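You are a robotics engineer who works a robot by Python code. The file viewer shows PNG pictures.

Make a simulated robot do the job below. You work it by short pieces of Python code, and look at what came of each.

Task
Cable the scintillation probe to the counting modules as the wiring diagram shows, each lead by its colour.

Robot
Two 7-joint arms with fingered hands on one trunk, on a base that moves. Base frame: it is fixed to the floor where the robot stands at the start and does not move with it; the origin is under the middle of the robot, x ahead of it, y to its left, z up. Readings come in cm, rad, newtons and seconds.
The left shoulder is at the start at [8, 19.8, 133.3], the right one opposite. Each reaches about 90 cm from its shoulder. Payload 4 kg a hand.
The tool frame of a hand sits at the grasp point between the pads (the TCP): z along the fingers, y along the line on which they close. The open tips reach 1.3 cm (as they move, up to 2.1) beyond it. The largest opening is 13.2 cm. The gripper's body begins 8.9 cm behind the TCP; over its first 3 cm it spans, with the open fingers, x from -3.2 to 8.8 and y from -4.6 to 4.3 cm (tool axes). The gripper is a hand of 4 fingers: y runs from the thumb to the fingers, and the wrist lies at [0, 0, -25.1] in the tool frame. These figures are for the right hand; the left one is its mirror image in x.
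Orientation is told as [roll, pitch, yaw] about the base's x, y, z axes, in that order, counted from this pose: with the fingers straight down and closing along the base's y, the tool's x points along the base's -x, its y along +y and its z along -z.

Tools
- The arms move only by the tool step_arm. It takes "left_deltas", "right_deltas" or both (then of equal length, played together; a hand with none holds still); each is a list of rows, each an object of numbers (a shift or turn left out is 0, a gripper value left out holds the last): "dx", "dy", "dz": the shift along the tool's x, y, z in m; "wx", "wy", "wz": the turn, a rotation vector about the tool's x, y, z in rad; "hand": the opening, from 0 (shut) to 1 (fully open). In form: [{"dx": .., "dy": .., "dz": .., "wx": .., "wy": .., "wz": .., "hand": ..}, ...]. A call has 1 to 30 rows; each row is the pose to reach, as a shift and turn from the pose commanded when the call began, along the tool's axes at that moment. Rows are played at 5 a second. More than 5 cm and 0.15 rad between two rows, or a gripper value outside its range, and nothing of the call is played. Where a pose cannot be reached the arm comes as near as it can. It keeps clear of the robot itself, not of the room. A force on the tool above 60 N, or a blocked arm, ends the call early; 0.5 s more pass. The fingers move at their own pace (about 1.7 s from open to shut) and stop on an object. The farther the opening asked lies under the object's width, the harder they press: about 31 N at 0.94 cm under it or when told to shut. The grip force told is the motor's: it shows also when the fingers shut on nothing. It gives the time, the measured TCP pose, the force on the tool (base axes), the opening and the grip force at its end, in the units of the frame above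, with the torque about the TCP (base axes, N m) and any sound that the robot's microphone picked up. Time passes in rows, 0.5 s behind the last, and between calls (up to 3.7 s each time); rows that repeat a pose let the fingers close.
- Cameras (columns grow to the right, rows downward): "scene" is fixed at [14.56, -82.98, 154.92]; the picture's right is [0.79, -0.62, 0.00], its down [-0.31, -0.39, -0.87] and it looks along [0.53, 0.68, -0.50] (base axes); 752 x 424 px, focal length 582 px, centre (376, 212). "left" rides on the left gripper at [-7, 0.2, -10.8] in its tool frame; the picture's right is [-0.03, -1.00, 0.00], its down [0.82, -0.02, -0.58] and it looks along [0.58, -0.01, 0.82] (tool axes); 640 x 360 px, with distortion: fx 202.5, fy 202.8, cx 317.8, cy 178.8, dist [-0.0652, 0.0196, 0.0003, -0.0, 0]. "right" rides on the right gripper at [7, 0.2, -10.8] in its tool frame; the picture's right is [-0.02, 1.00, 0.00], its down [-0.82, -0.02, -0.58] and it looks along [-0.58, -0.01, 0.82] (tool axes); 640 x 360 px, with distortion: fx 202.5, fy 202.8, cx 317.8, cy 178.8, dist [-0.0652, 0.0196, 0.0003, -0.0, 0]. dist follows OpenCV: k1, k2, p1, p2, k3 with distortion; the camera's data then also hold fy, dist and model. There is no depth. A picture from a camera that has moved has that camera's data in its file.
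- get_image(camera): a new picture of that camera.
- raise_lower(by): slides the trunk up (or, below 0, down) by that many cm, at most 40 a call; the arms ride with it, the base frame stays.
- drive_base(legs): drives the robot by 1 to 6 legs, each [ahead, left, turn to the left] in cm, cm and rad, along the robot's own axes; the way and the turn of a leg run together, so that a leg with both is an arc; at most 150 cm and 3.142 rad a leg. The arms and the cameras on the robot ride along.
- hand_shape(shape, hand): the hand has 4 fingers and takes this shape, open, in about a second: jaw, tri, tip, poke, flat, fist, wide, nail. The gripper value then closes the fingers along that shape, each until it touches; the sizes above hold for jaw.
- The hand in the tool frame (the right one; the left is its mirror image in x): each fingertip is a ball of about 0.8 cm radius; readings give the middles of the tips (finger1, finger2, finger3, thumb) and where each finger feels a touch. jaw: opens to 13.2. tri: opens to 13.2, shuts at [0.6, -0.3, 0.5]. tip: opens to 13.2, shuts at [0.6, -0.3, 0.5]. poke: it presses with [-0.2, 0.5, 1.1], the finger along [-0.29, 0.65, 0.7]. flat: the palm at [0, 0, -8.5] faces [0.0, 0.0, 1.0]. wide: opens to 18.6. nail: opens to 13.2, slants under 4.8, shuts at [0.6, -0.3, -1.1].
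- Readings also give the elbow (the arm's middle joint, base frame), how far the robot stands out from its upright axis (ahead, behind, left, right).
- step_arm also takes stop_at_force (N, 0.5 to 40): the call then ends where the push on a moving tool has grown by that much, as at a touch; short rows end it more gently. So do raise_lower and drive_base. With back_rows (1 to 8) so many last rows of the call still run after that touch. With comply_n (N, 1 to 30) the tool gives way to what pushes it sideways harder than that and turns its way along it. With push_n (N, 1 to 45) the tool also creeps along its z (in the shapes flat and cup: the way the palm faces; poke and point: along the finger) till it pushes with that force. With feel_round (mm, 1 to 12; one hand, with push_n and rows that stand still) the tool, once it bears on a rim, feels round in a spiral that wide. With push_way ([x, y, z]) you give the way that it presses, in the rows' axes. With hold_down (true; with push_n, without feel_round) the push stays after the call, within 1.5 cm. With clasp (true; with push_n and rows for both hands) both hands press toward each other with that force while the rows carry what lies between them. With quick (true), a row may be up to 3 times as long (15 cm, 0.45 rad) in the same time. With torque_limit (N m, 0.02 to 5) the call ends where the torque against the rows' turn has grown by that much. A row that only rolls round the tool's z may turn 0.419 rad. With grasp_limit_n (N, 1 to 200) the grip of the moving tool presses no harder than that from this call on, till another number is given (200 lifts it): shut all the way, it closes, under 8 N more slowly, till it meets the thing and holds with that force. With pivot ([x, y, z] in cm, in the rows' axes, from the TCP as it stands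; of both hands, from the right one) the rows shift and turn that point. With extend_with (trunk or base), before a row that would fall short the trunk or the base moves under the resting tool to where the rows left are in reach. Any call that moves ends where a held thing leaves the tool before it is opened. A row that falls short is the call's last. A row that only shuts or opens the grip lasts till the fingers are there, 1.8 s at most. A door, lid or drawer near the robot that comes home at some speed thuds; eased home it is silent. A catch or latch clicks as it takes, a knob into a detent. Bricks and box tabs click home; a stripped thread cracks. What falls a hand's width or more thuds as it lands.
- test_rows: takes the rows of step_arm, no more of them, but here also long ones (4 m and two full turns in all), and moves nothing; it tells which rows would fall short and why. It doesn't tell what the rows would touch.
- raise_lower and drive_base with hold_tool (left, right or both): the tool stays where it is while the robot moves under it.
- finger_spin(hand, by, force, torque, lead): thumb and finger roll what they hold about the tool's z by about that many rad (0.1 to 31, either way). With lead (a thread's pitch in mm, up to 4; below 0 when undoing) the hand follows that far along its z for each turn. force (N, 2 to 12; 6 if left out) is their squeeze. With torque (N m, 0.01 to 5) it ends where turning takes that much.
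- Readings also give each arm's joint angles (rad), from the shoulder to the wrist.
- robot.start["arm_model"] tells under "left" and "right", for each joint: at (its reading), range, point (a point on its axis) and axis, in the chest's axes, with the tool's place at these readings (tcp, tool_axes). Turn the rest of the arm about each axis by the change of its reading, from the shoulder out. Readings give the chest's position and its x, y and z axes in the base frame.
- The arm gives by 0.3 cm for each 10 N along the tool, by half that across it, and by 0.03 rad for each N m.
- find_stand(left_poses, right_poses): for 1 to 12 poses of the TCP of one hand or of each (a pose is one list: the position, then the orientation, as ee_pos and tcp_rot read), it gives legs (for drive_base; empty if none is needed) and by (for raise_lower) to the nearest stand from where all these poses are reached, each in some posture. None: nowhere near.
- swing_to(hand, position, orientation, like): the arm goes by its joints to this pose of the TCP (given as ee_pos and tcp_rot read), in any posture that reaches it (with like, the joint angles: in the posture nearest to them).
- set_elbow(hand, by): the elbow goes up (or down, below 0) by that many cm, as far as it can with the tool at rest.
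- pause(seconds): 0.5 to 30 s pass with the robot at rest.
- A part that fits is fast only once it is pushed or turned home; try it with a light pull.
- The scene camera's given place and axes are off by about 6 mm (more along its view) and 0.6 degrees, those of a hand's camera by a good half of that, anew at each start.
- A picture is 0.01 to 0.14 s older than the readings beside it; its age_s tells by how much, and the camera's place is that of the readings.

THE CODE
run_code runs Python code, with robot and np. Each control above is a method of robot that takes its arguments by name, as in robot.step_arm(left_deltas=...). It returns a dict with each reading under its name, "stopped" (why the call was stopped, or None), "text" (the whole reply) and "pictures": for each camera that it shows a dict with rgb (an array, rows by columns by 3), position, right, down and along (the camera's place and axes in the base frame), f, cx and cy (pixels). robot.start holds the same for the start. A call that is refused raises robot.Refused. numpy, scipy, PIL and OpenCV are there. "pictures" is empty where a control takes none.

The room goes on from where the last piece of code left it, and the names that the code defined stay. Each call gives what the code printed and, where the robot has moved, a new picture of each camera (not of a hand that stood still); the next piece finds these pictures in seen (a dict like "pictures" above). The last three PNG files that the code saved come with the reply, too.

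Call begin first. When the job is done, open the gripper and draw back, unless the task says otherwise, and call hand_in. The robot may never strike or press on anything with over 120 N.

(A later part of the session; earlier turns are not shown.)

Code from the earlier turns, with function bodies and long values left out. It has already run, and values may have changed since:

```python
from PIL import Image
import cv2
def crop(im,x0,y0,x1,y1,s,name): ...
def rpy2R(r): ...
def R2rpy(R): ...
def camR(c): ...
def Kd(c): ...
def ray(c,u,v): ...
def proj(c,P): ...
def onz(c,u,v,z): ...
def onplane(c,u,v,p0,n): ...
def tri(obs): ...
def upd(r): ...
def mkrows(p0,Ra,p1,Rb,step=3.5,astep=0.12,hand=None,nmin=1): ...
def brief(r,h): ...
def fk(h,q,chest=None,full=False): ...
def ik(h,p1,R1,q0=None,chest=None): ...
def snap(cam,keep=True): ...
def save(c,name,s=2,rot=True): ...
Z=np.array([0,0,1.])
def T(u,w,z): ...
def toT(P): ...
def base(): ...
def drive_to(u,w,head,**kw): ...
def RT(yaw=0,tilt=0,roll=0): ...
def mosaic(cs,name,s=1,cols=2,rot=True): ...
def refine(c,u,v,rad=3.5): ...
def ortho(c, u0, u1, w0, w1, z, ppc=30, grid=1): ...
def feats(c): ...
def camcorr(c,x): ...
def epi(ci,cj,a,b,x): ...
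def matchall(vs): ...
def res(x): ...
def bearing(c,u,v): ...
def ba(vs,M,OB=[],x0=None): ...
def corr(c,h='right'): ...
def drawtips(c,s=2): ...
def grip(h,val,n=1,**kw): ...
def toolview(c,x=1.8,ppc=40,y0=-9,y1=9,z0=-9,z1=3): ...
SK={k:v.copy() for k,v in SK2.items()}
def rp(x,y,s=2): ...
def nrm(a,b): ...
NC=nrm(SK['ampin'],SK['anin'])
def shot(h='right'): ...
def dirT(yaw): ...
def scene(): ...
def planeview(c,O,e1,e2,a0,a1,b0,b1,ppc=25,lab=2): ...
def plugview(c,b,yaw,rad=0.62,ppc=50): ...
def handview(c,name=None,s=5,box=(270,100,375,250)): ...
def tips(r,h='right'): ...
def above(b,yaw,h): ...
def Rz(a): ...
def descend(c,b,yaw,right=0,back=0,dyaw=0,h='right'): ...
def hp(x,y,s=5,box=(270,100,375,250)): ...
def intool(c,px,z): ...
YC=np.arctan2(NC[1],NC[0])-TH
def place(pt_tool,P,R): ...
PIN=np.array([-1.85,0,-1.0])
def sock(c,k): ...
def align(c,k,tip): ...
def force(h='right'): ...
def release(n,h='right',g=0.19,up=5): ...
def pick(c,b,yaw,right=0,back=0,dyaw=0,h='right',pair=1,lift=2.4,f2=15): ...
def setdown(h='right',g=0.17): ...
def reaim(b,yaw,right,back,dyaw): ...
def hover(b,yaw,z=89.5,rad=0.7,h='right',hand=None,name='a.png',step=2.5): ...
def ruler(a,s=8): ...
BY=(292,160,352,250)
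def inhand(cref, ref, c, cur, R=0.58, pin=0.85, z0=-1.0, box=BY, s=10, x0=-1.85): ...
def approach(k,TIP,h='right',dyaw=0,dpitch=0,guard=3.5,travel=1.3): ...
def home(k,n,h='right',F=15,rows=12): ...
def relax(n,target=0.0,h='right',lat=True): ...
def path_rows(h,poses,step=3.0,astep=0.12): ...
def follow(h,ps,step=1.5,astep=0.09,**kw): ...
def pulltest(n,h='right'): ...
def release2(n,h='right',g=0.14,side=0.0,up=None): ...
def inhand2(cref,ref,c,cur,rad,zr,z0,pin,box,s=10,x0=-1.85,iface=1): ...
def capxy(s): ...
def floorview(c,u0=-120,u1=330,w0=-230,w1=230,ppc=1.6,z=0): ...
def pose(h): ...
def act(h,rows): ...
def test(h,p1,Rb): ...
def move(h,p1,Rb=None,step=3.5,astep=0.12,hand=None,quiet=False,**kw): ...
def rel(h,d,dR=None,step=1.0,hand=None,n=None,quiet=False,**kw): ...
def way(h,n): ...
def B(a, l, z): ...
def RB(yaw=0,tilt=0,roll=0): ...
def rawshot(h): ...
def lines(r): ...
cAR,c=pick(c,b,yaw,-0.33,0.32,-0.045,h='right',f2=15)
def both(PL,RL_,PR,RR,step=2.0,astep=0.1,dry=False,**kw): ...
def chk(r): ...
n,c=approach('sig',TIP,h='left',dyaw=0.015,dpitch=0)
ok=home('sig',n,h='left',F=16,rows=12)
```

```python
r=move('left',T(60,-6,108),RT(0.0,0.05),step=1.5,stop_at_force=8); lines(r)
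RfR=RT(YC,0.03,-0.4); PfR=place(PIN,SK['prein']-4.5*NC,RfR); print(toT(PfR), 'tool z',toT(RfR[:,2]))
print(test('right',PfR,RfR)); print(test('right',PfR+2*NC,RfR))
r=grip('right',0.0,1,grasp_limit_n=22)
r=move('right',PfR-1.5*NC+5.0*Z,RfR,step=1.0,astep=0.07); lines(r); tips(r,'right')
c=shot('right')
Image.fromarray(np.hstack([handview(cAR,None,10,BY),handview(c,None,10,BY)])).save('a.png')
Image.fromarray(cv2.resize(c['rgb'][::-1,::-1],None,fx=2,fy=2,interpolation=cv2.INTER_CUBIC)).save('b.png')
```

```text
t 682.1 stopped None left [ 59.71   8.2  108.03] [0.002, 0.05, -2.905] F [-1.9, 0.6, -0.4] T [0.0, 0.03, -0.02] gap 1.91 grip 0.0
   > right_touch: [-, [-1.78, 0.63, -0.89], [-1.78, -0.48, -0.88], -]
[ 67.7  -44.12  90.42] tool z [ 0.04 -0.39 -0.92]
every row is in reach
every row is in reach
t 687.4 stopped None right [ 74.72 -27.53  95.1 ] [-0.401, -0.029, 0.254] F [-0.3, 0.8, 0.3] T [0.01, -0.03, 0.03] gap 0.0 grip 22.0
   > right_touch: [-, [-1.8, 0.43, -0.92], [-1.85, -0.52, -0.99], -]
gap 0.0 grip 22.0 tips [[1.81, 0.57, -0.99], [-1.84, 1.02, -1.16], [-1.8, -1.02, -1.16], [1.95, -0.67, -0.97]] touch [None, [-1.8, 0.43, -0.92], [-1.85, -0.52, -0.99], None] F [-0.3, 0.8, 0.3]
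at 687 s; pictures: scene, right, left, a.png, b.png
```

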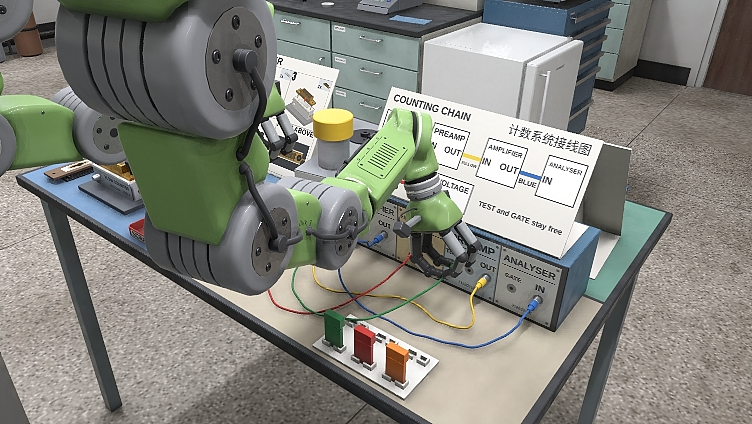

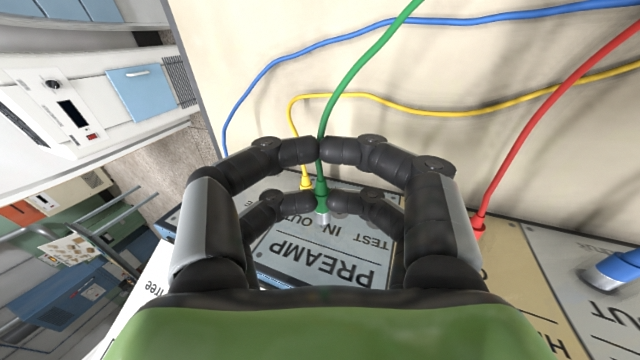

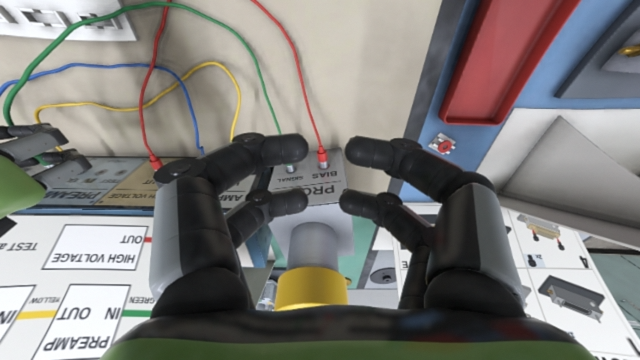

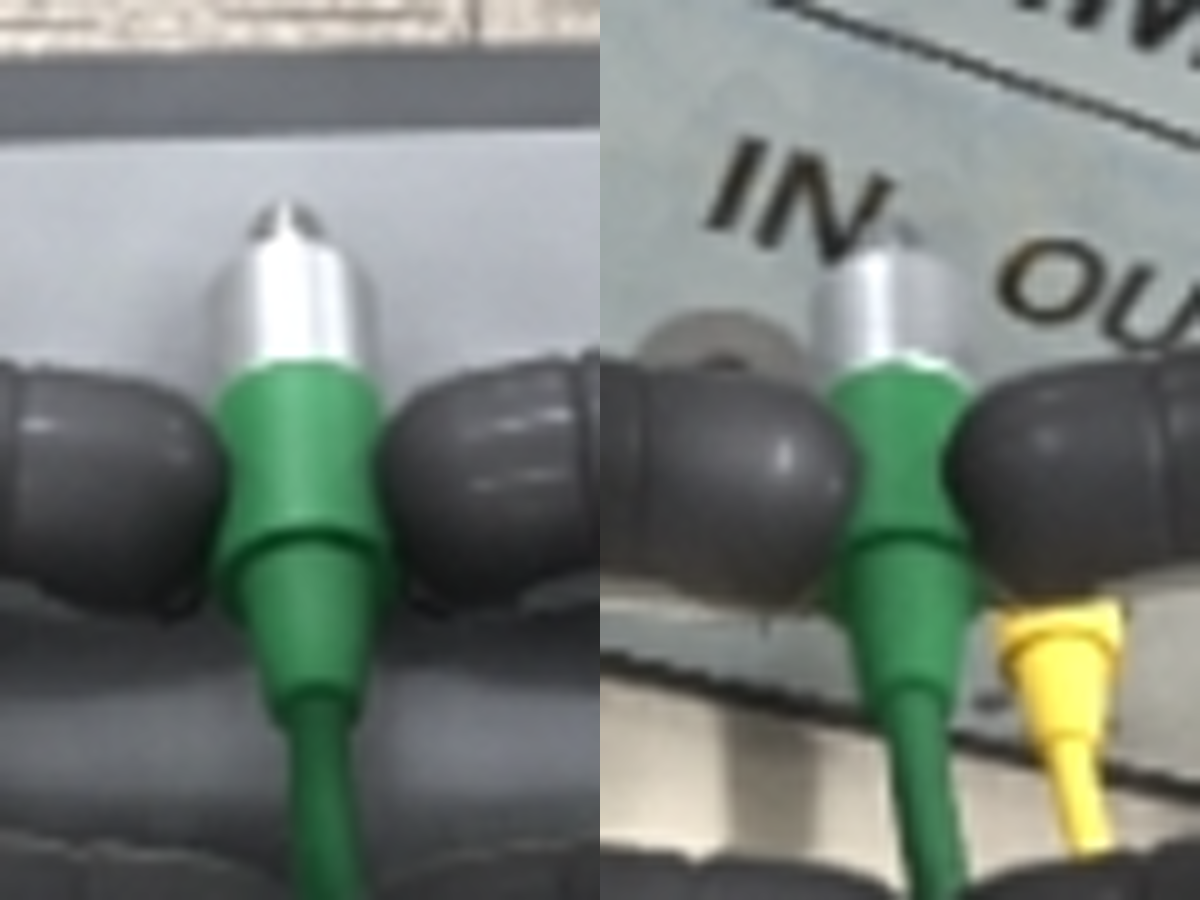

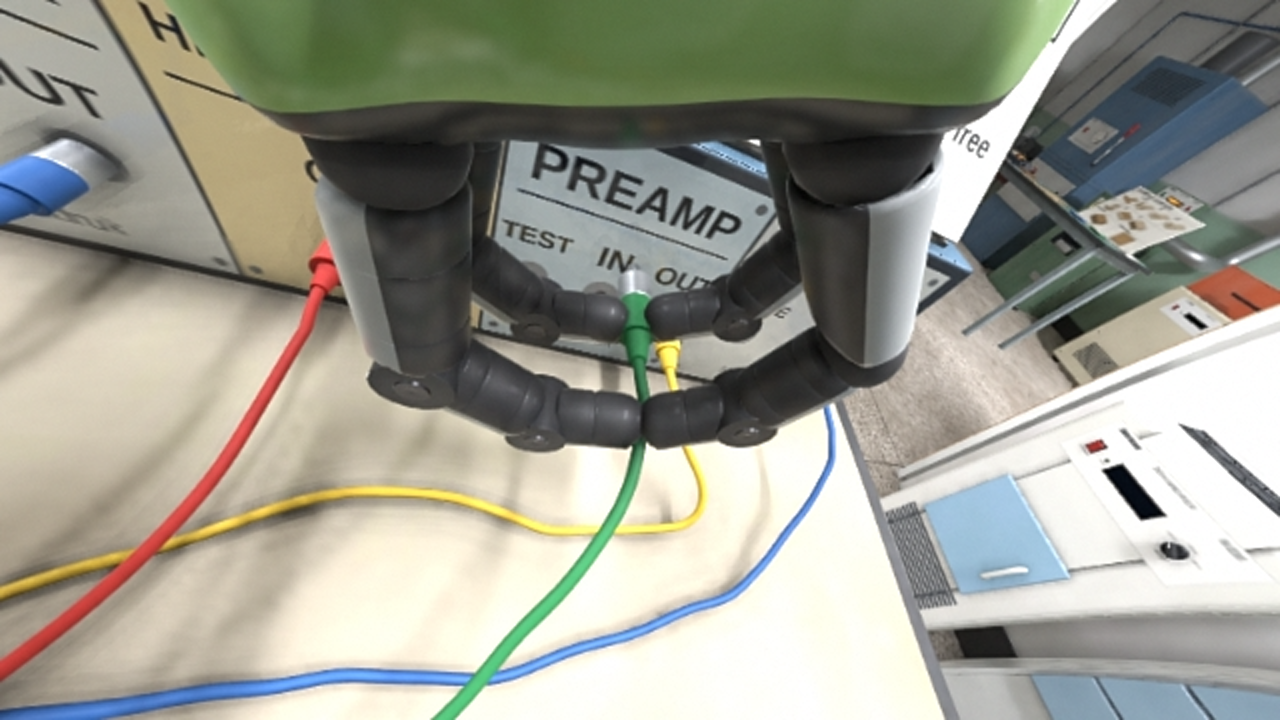

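```python
refR=[(287,236),(298,360),(305,533),(317,690)]
TIP,dl,yw=inhand(cAR,refR,c,[(291,245),(300,364),(305,537),(313,685)],z0=-0.92)
r=move('right',PfR-0.3*NC+0.3*Z,RfR,step=0.6,stop_at_force=3.5); lines(r); tips(r,'right')
c=shot('right')
Image.fromarray(np.hstack([handview(cAR,None,10,BY),handview(c,None,10,BY)])).save('a.png')
Image.fromarray(cv2.resize(c['rgb'][::-1,::-1],None,fx=2,fy=2,interpolation=cv2.INTER_CUBIC)).save('b.png')
s=scene(); Image.fromarray(cv2.resize(s['rgb'][215:335,400:560],None,fx=7,fy=7,interpolation=cv2.INTER_CUBIC)).save('c.png')
```

```text
ref x [-3.98 -2.75 -1.24 -0.23] slip -0.04 pitch(up) -0.033 y -0.02 yaw(left) 0.023 tip [-4.79  0.05 -0.82] res [-0.11 -0.01  0.21 -0.09 -0.11  0.42  0.01 -0.31]
t 689.6 stopped None right [ 75.8  -27.24  90.67] [-0.401, -0.029, 0.254] F [0.6, -0.1, -0.4] T [0.03, -0.02, 0.03] gap 0.0 grip 21.7
   > right_touch: [-, [-1.89, 0.5, -1.08], [-1.72, -0.58, -0.98], -]
gap 0.0 grip 21.7 tips [[1.81, 0.57, -0.99], [-1.84, 1.02, -1.16], [-1.8, -1.02, -1.16], [1.95, -0.67, -0.97]] touch [None, [-1.89, 0.5, -1.08], [-1.72, -0.58, -0.98], None] F [0.6, -0.1, -0.4]
at 690 s; pictures: scene, right, a.png, b.png, c.png
```

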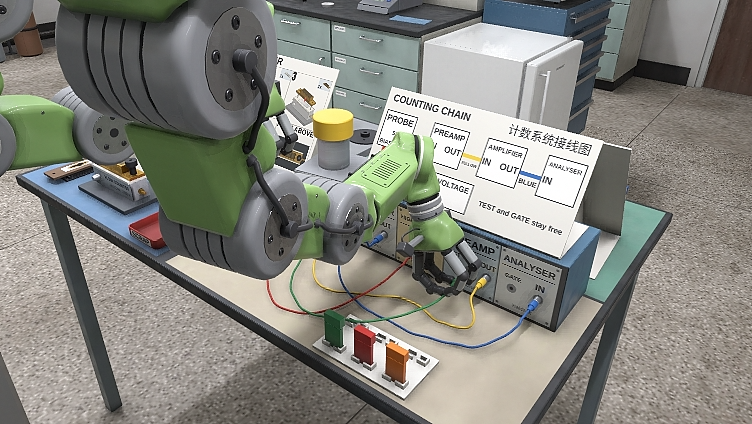

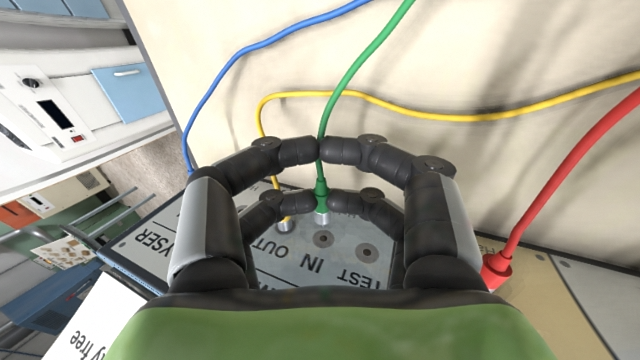

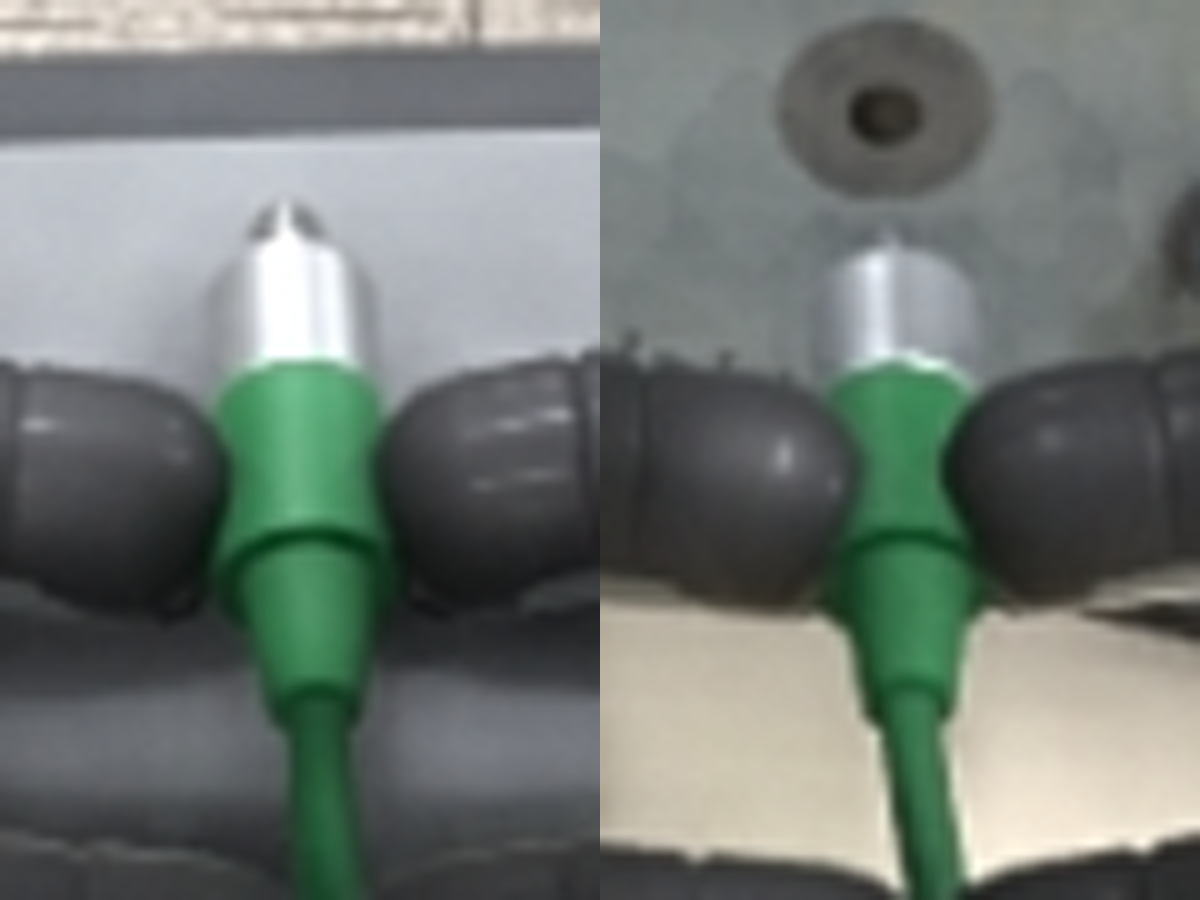

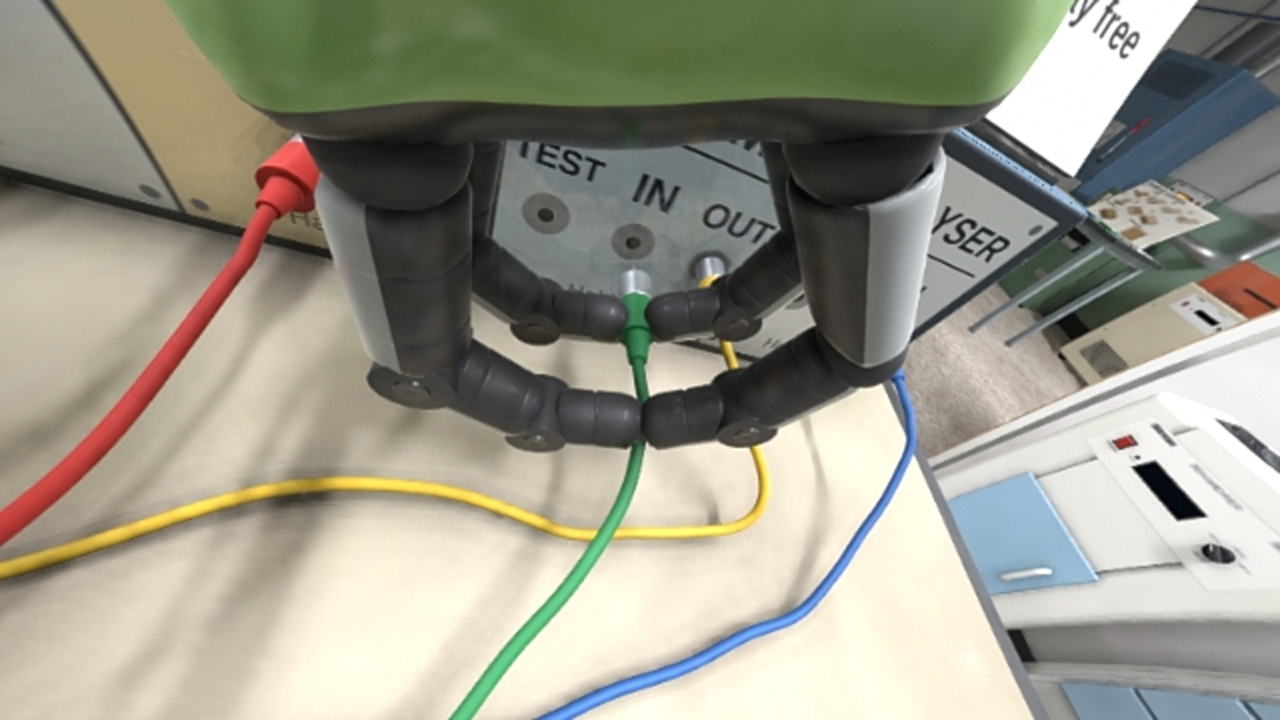

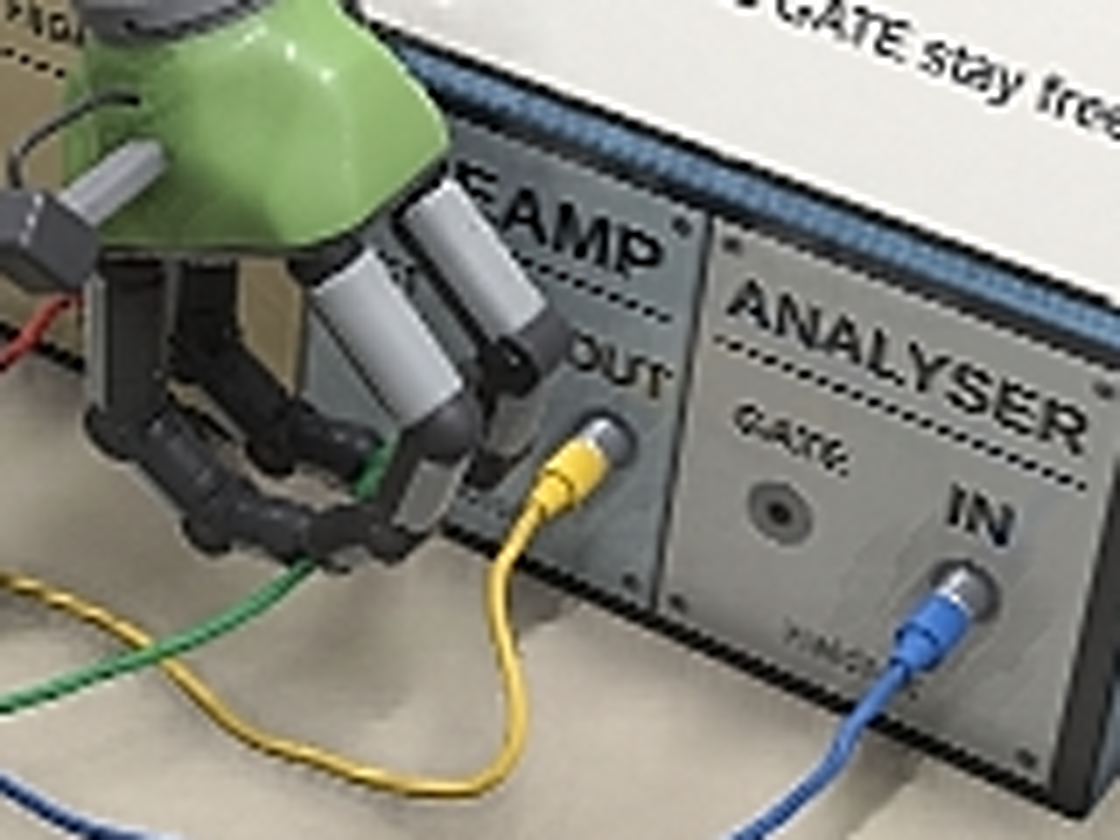

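```python
ax=c['Rt']@np.array([-np.cos(dl)*np.cos(yw),np.sin(yw),-np.sin(dl)]); l=np.cross(Z,NC); print('axis left %.3f up %.3f'%(ax@l,ax[2]))
TIP=np.array([-4.79,0.05,-0.79]); BIAS=0.05
n,c=approach('prein',TIP,h='right',dyaw=-float(ax@l),dpitch=0.005)
```

```text
axis left 0.006 up -0.010
socket [ 74.01 -43.54  91.17] vs map [-0.    0.07 -0.22] | tip->socket ahead 1.81 left -0.05 up -0.26 tcp diff [ 0.06  0.19 -0.09]
socket [ 74.01 -43.52  91.36] vs map [-0.    0.08 -0.03] | tip->socket ahead 0.64 left 0.03 up 0.10 tcp diff [ 0.15  0.19 -0.07]
  >> stopped in row 6 (right hand): the force on the tool changed by as much as was asked; the commanded pose now lies on the row's line, as far along as the tool got
gap 0.0 grip 21.8 tips [[1.81, 0.57, -0.99], [-1.84, 1.02, -1.16], [-1.8, -1.02, -1.16], [1.95, -0.67, -0.97]] touch [None, [-1.82, 0.47, -0.97], [-1.8, -0.45, -0.99], None] F [-2.2, -0.8, -0.1]
tip rel socket [-0.06  0.06  0.17] depth -0.06
at 693 s; pictures: scene, right, a.png
```

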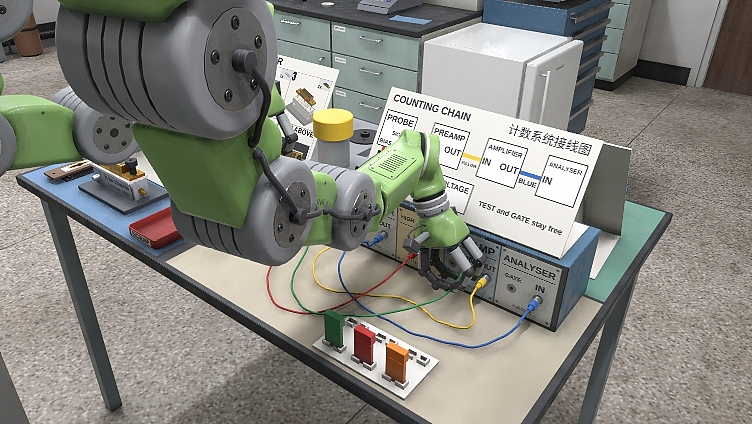

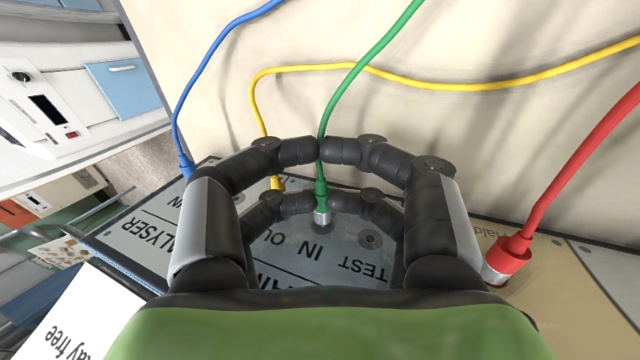

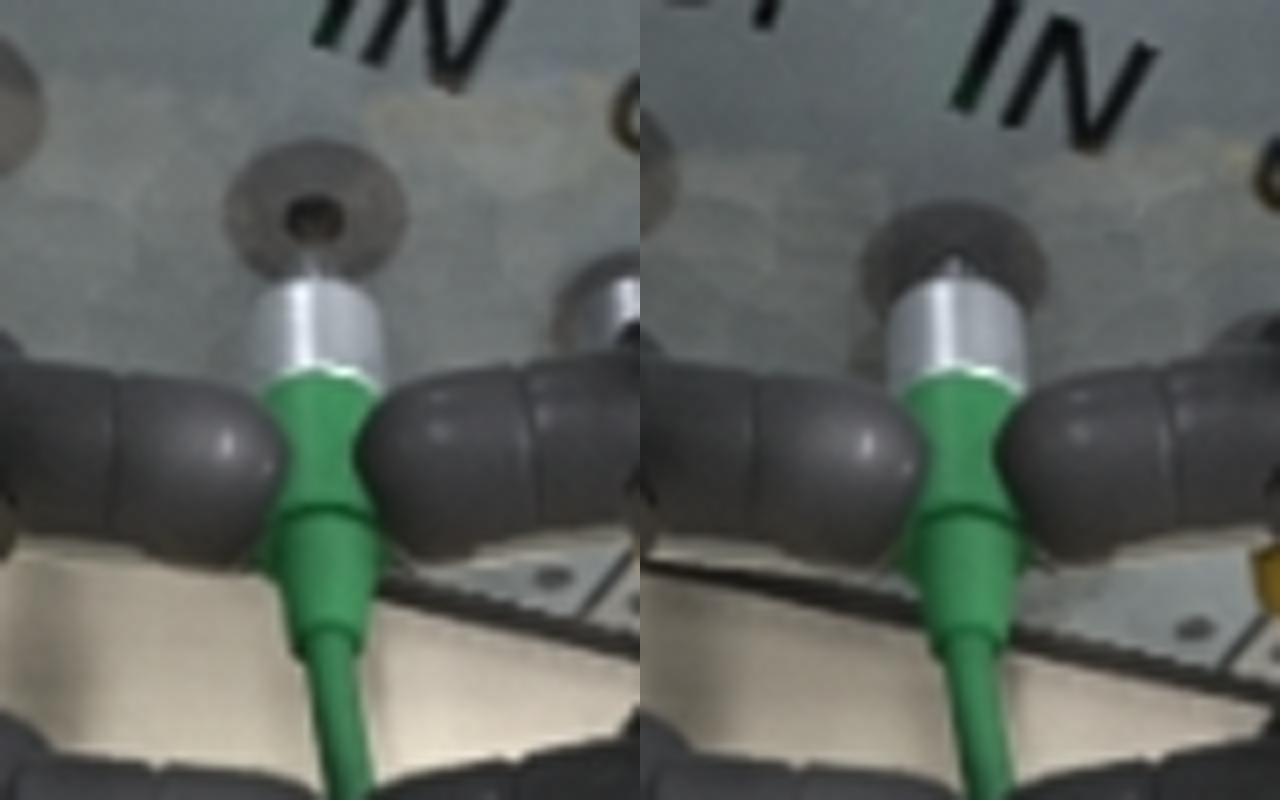

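```python
grip('right',0.0,1,grasp_limit_n=25)
ok=home('prein',n,h='right',F=7,rows=6); print(ok)
```

```text
gap 0.0 grip 25.0 tips [[1.81, 0.57, -0.99], [-1.84, 1.02, -1.16], [-1.8, -1.02, -1.16], [1.95, -0.67, -0.97]] touch [None, [-1.82, 0.55, -1.01], [-1.74, -0.52, -0.99], None] F [-5.5, -1.7, 0.3]
tip rel socket [ 0.12 -0.14  0.07] depth 0.12
False
at 695 s; pictures: scene, b.png
```

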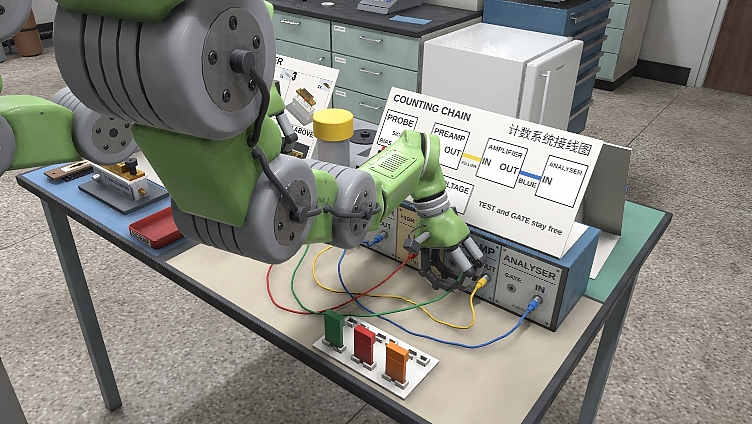

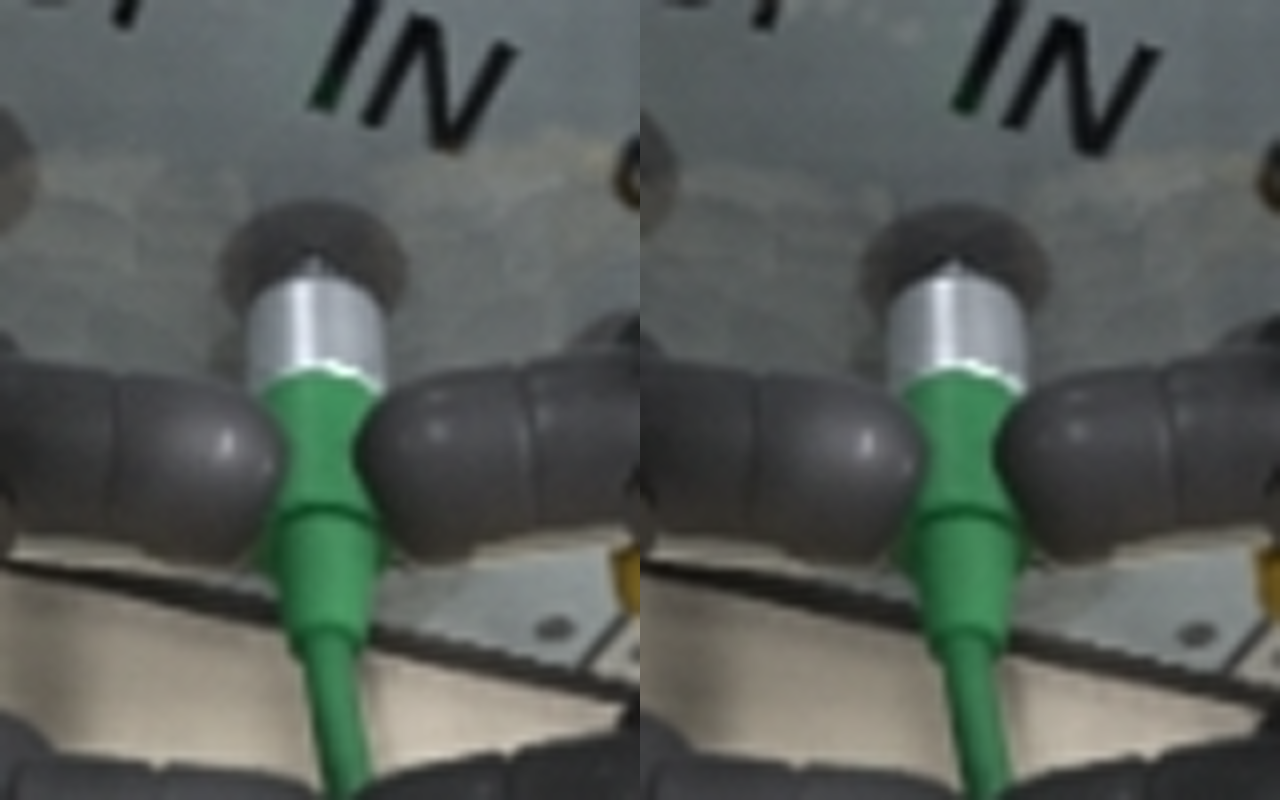

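```python
ok=home('prein',n,h='right',F=16,rows=12); print(ok)
s=scene(); Image.fromarray(cv2.resize(s['rgb'][215:335,400:560],None,fx=7,fy=7,interpolation=cv2.INTER_CUBIC)).save('c.png')
```

```text
>> heard: snap
gap 0.0 grip 25.4 tips [[1.81, 0.57, -0.99], [-1.84, 1.02, -1.16], [-1.8, -1.02, -1.16], [1.95, -0.67, -0.97]] touch [None, [-1.87, 0.5, -0.96], [-1.83, -0.5, -1.02], None] F [-16.0, -4.3, 3.2]
tip rel socket [0.7  0.06 0.05] depth 0.70
True
at 698 s; pictures: scene, right, b.png, c.png
```

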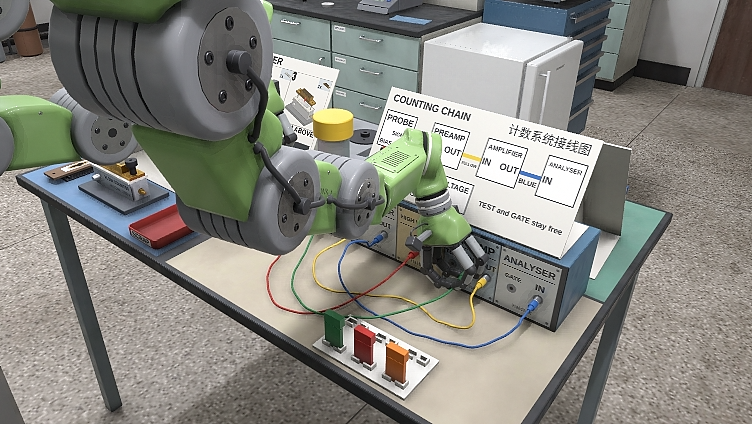

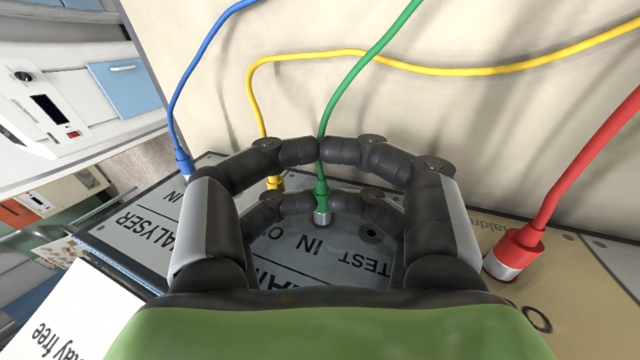

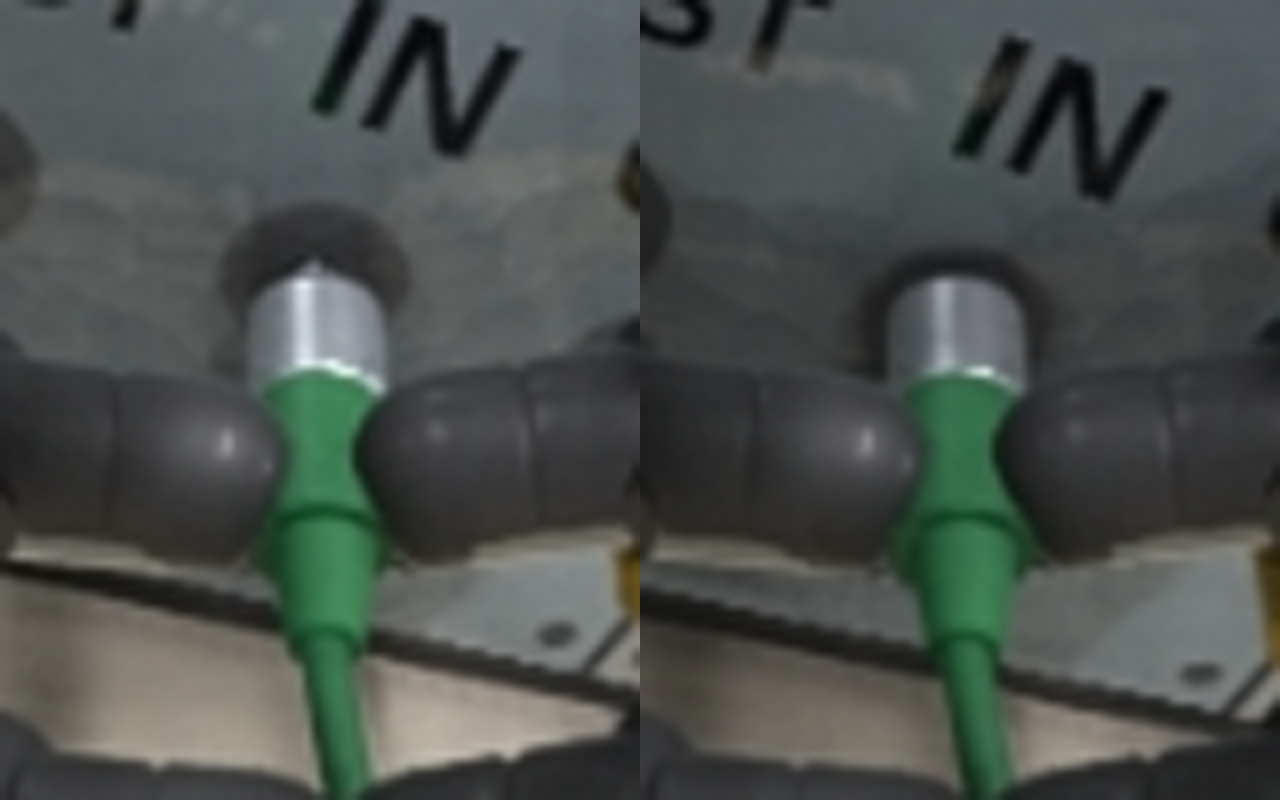

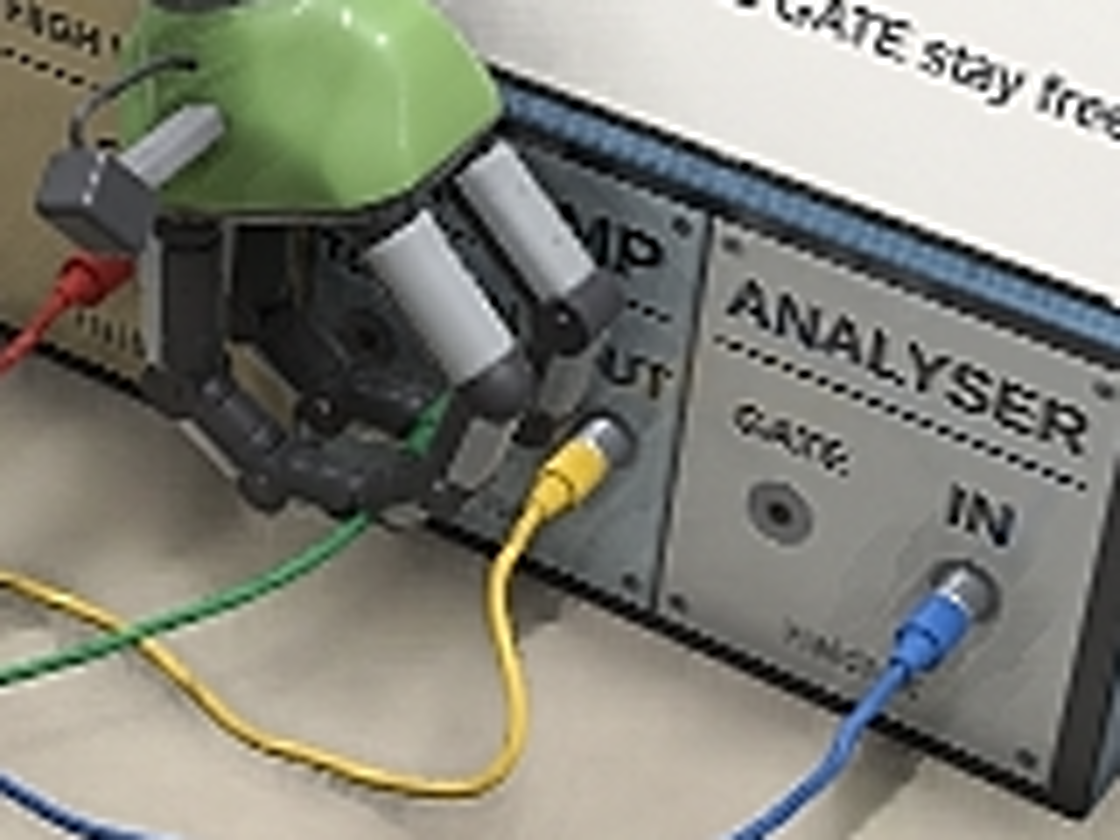

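```python
pulltest(n,'right')
```

```text
F [-16.08   0.25   2.1 ]
  F [-6.09 -0.08  0.2 ]
  F [-2.84  0.17 -1.6 ]
  F [-0.7  -0.35 -0.1 ]
  F [-1.9 -1.5 -0.4]
  F [ 2.14 -0.51 -0.9 ]
  F [ 3.08 -0.02 -0.2 ]
  F [-2.02  1.    0.1 ]
at 705 s; pictures: scene, b.png
```

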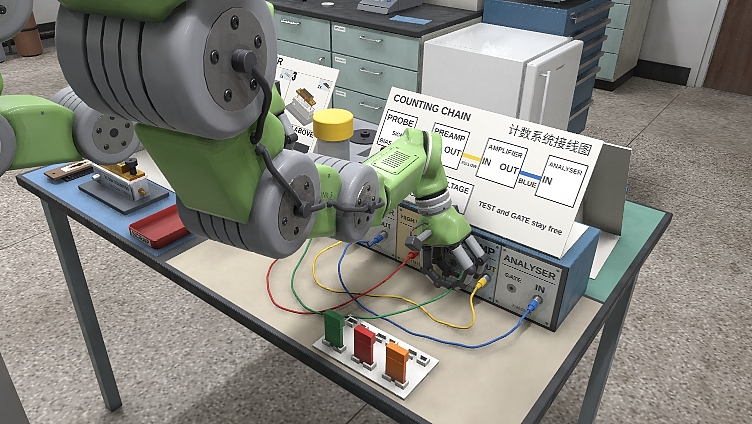

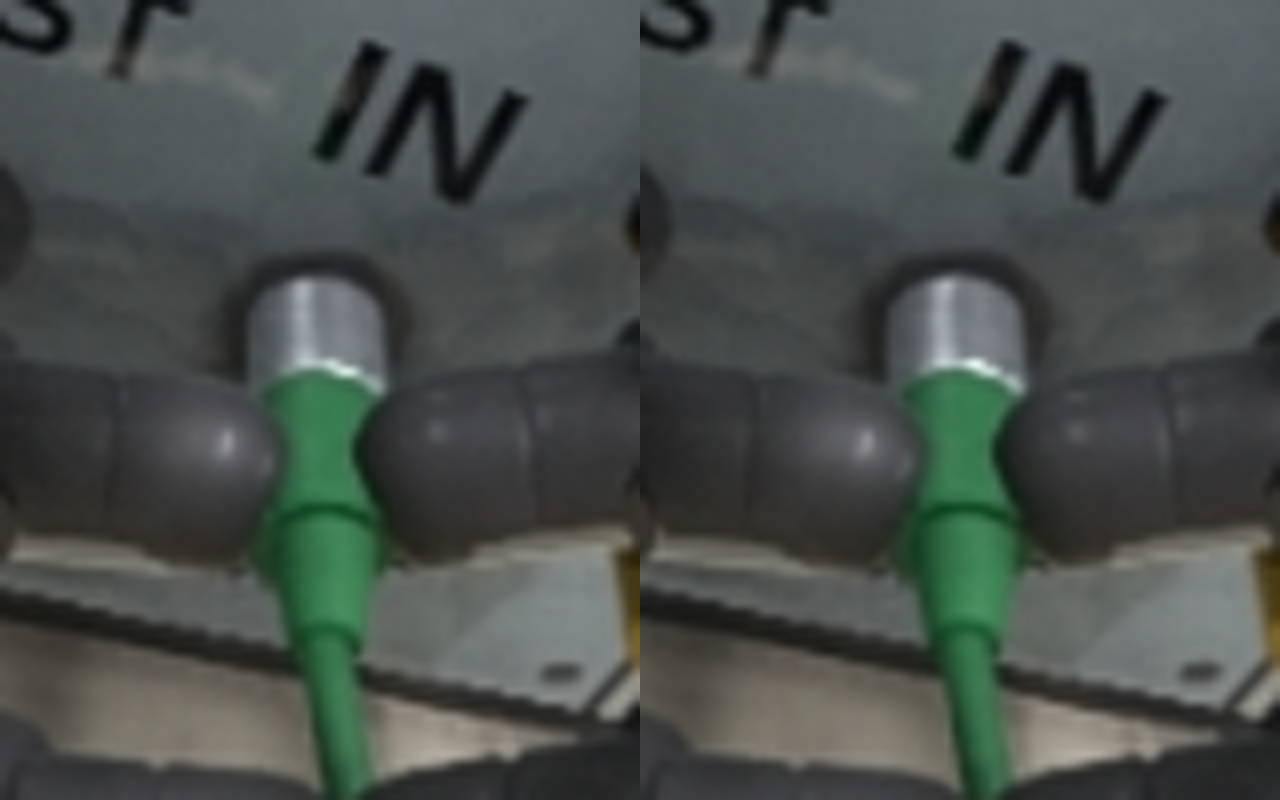

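```python
release2(n,'right',g=0.14,up=-pose('right')[1][:,2]-0.15*n)
print(toT(pose('right')[0]))
```

```text
gap 2.01 grip 0.1 tips [[1.75, 1.81, -1.16], [-1.77, 1.87, -1.09], [-1.82, -1.77, -1.11], [1.93, -1.74, -1.08]] touch None F [0.0, -1.3, 0.1]
gap 2.01 grip 0.1 tips [[1.75, 1.81, -1.16], [-1.77, 1.87, -1.09], [-1.9, -1.7, -1.05], [1.93, -1.74, -1.08]] touch None F [0.0, 0.5, 0.2]
gap 2.01 grip 0.0 tips [[1.75, 1.81, -1.16], [-1.77, 1.87, -1.09], [-1.9, -1.7, -1.05], [1.93, -1.74, -1.08]] touch None F [-0.3, -0.8, 0.5]
[ 67.75 -41.87  96.45]
at 710 s; pictures: scene, right, a.png
```

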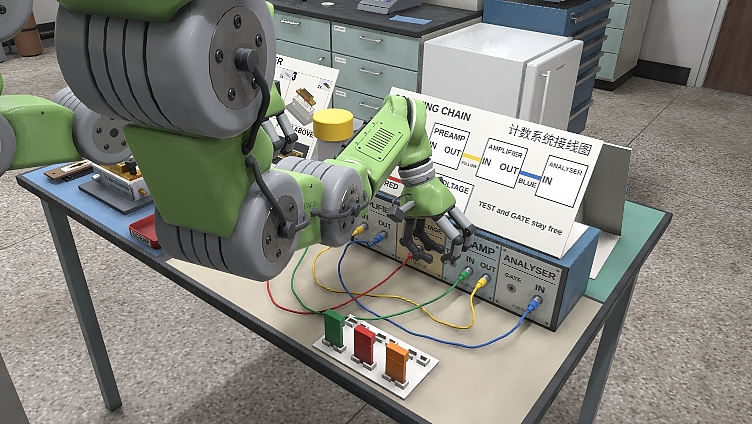

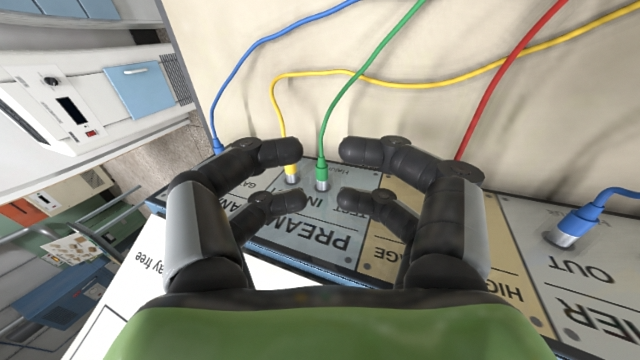

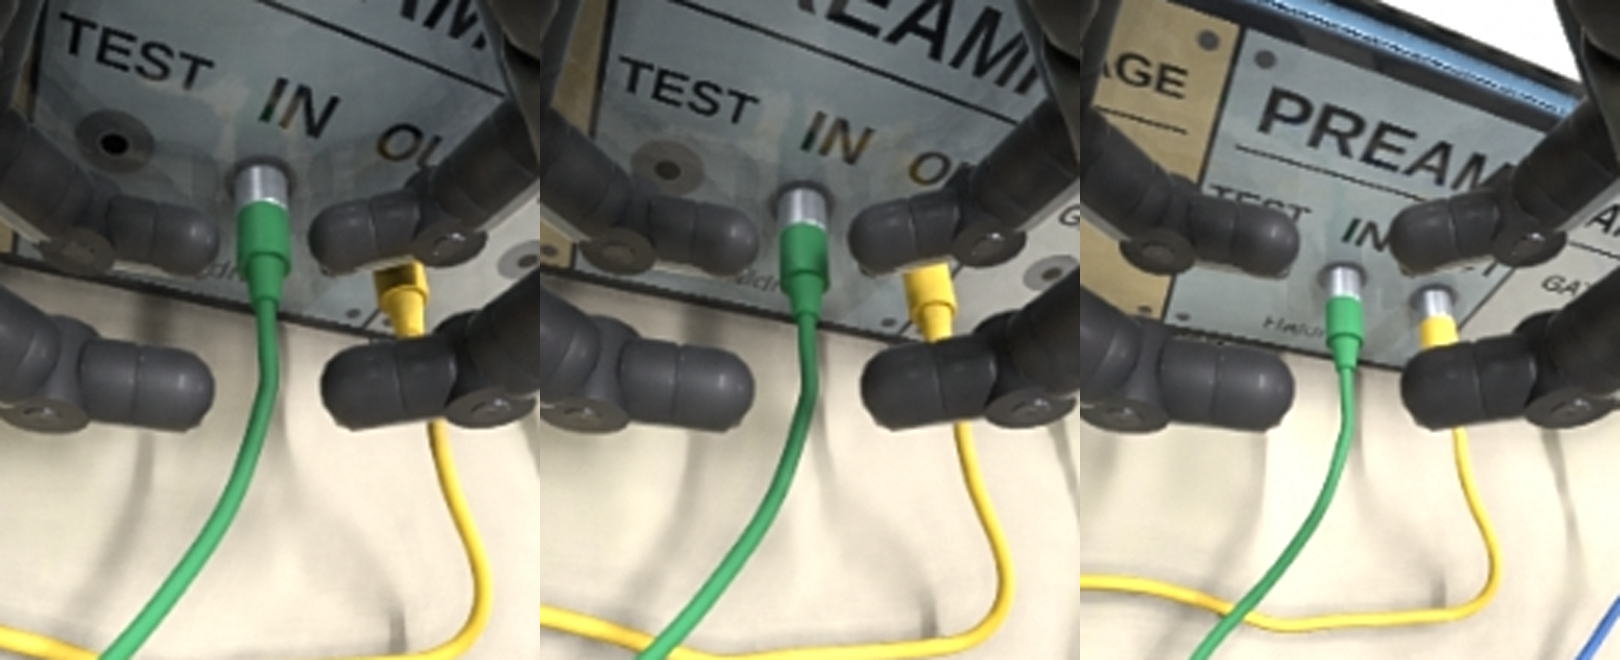

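```python
r=move('right',T(63,-46,102),RT(0.0,0.05),step=1.2,astep=0.08); lines(r)
r=grip('right',0.9,3); r=grip('left',0.9,3)
c1=shot('right')
r=move('left',T(62.5,-14,102),RT(0.1,0.05),step=1.5); lines(r)
c2=shot('left')
Image.fromarray(cv2.resize(c1['rgb'][::-1,::-1][90:300,120:520],None,fx=4,fy=4,interpolation=cv2.INTER_CUBIC)).save('a.png')
Image.fromarray(cv2.resize(c2['rgb'][::-1,::-1][90:300,120:520],None,fx=4,fy=4,interpolation=cv2.INTER_CUBIC)).save('b.png')
```

```text
t 711.8 stopped None right [ 71.96 -29.87 101.83] [0.007, -0.051, 0.234] F [0.1, -0.1, -0.5] T [-0.02, 0.01, -0.02] gap 2.01 grip 0.0
t 719.5 stopped None left [ 64.2    1.12 101.68] [-0.002, 0.049, -2.809] F [0.1, -0.1, 0.4] T [0.01, -0.02, 0.01] gap 11.91 grip 0.1
at 719 s; pictures: scene, right, left, a.png, b.png
```

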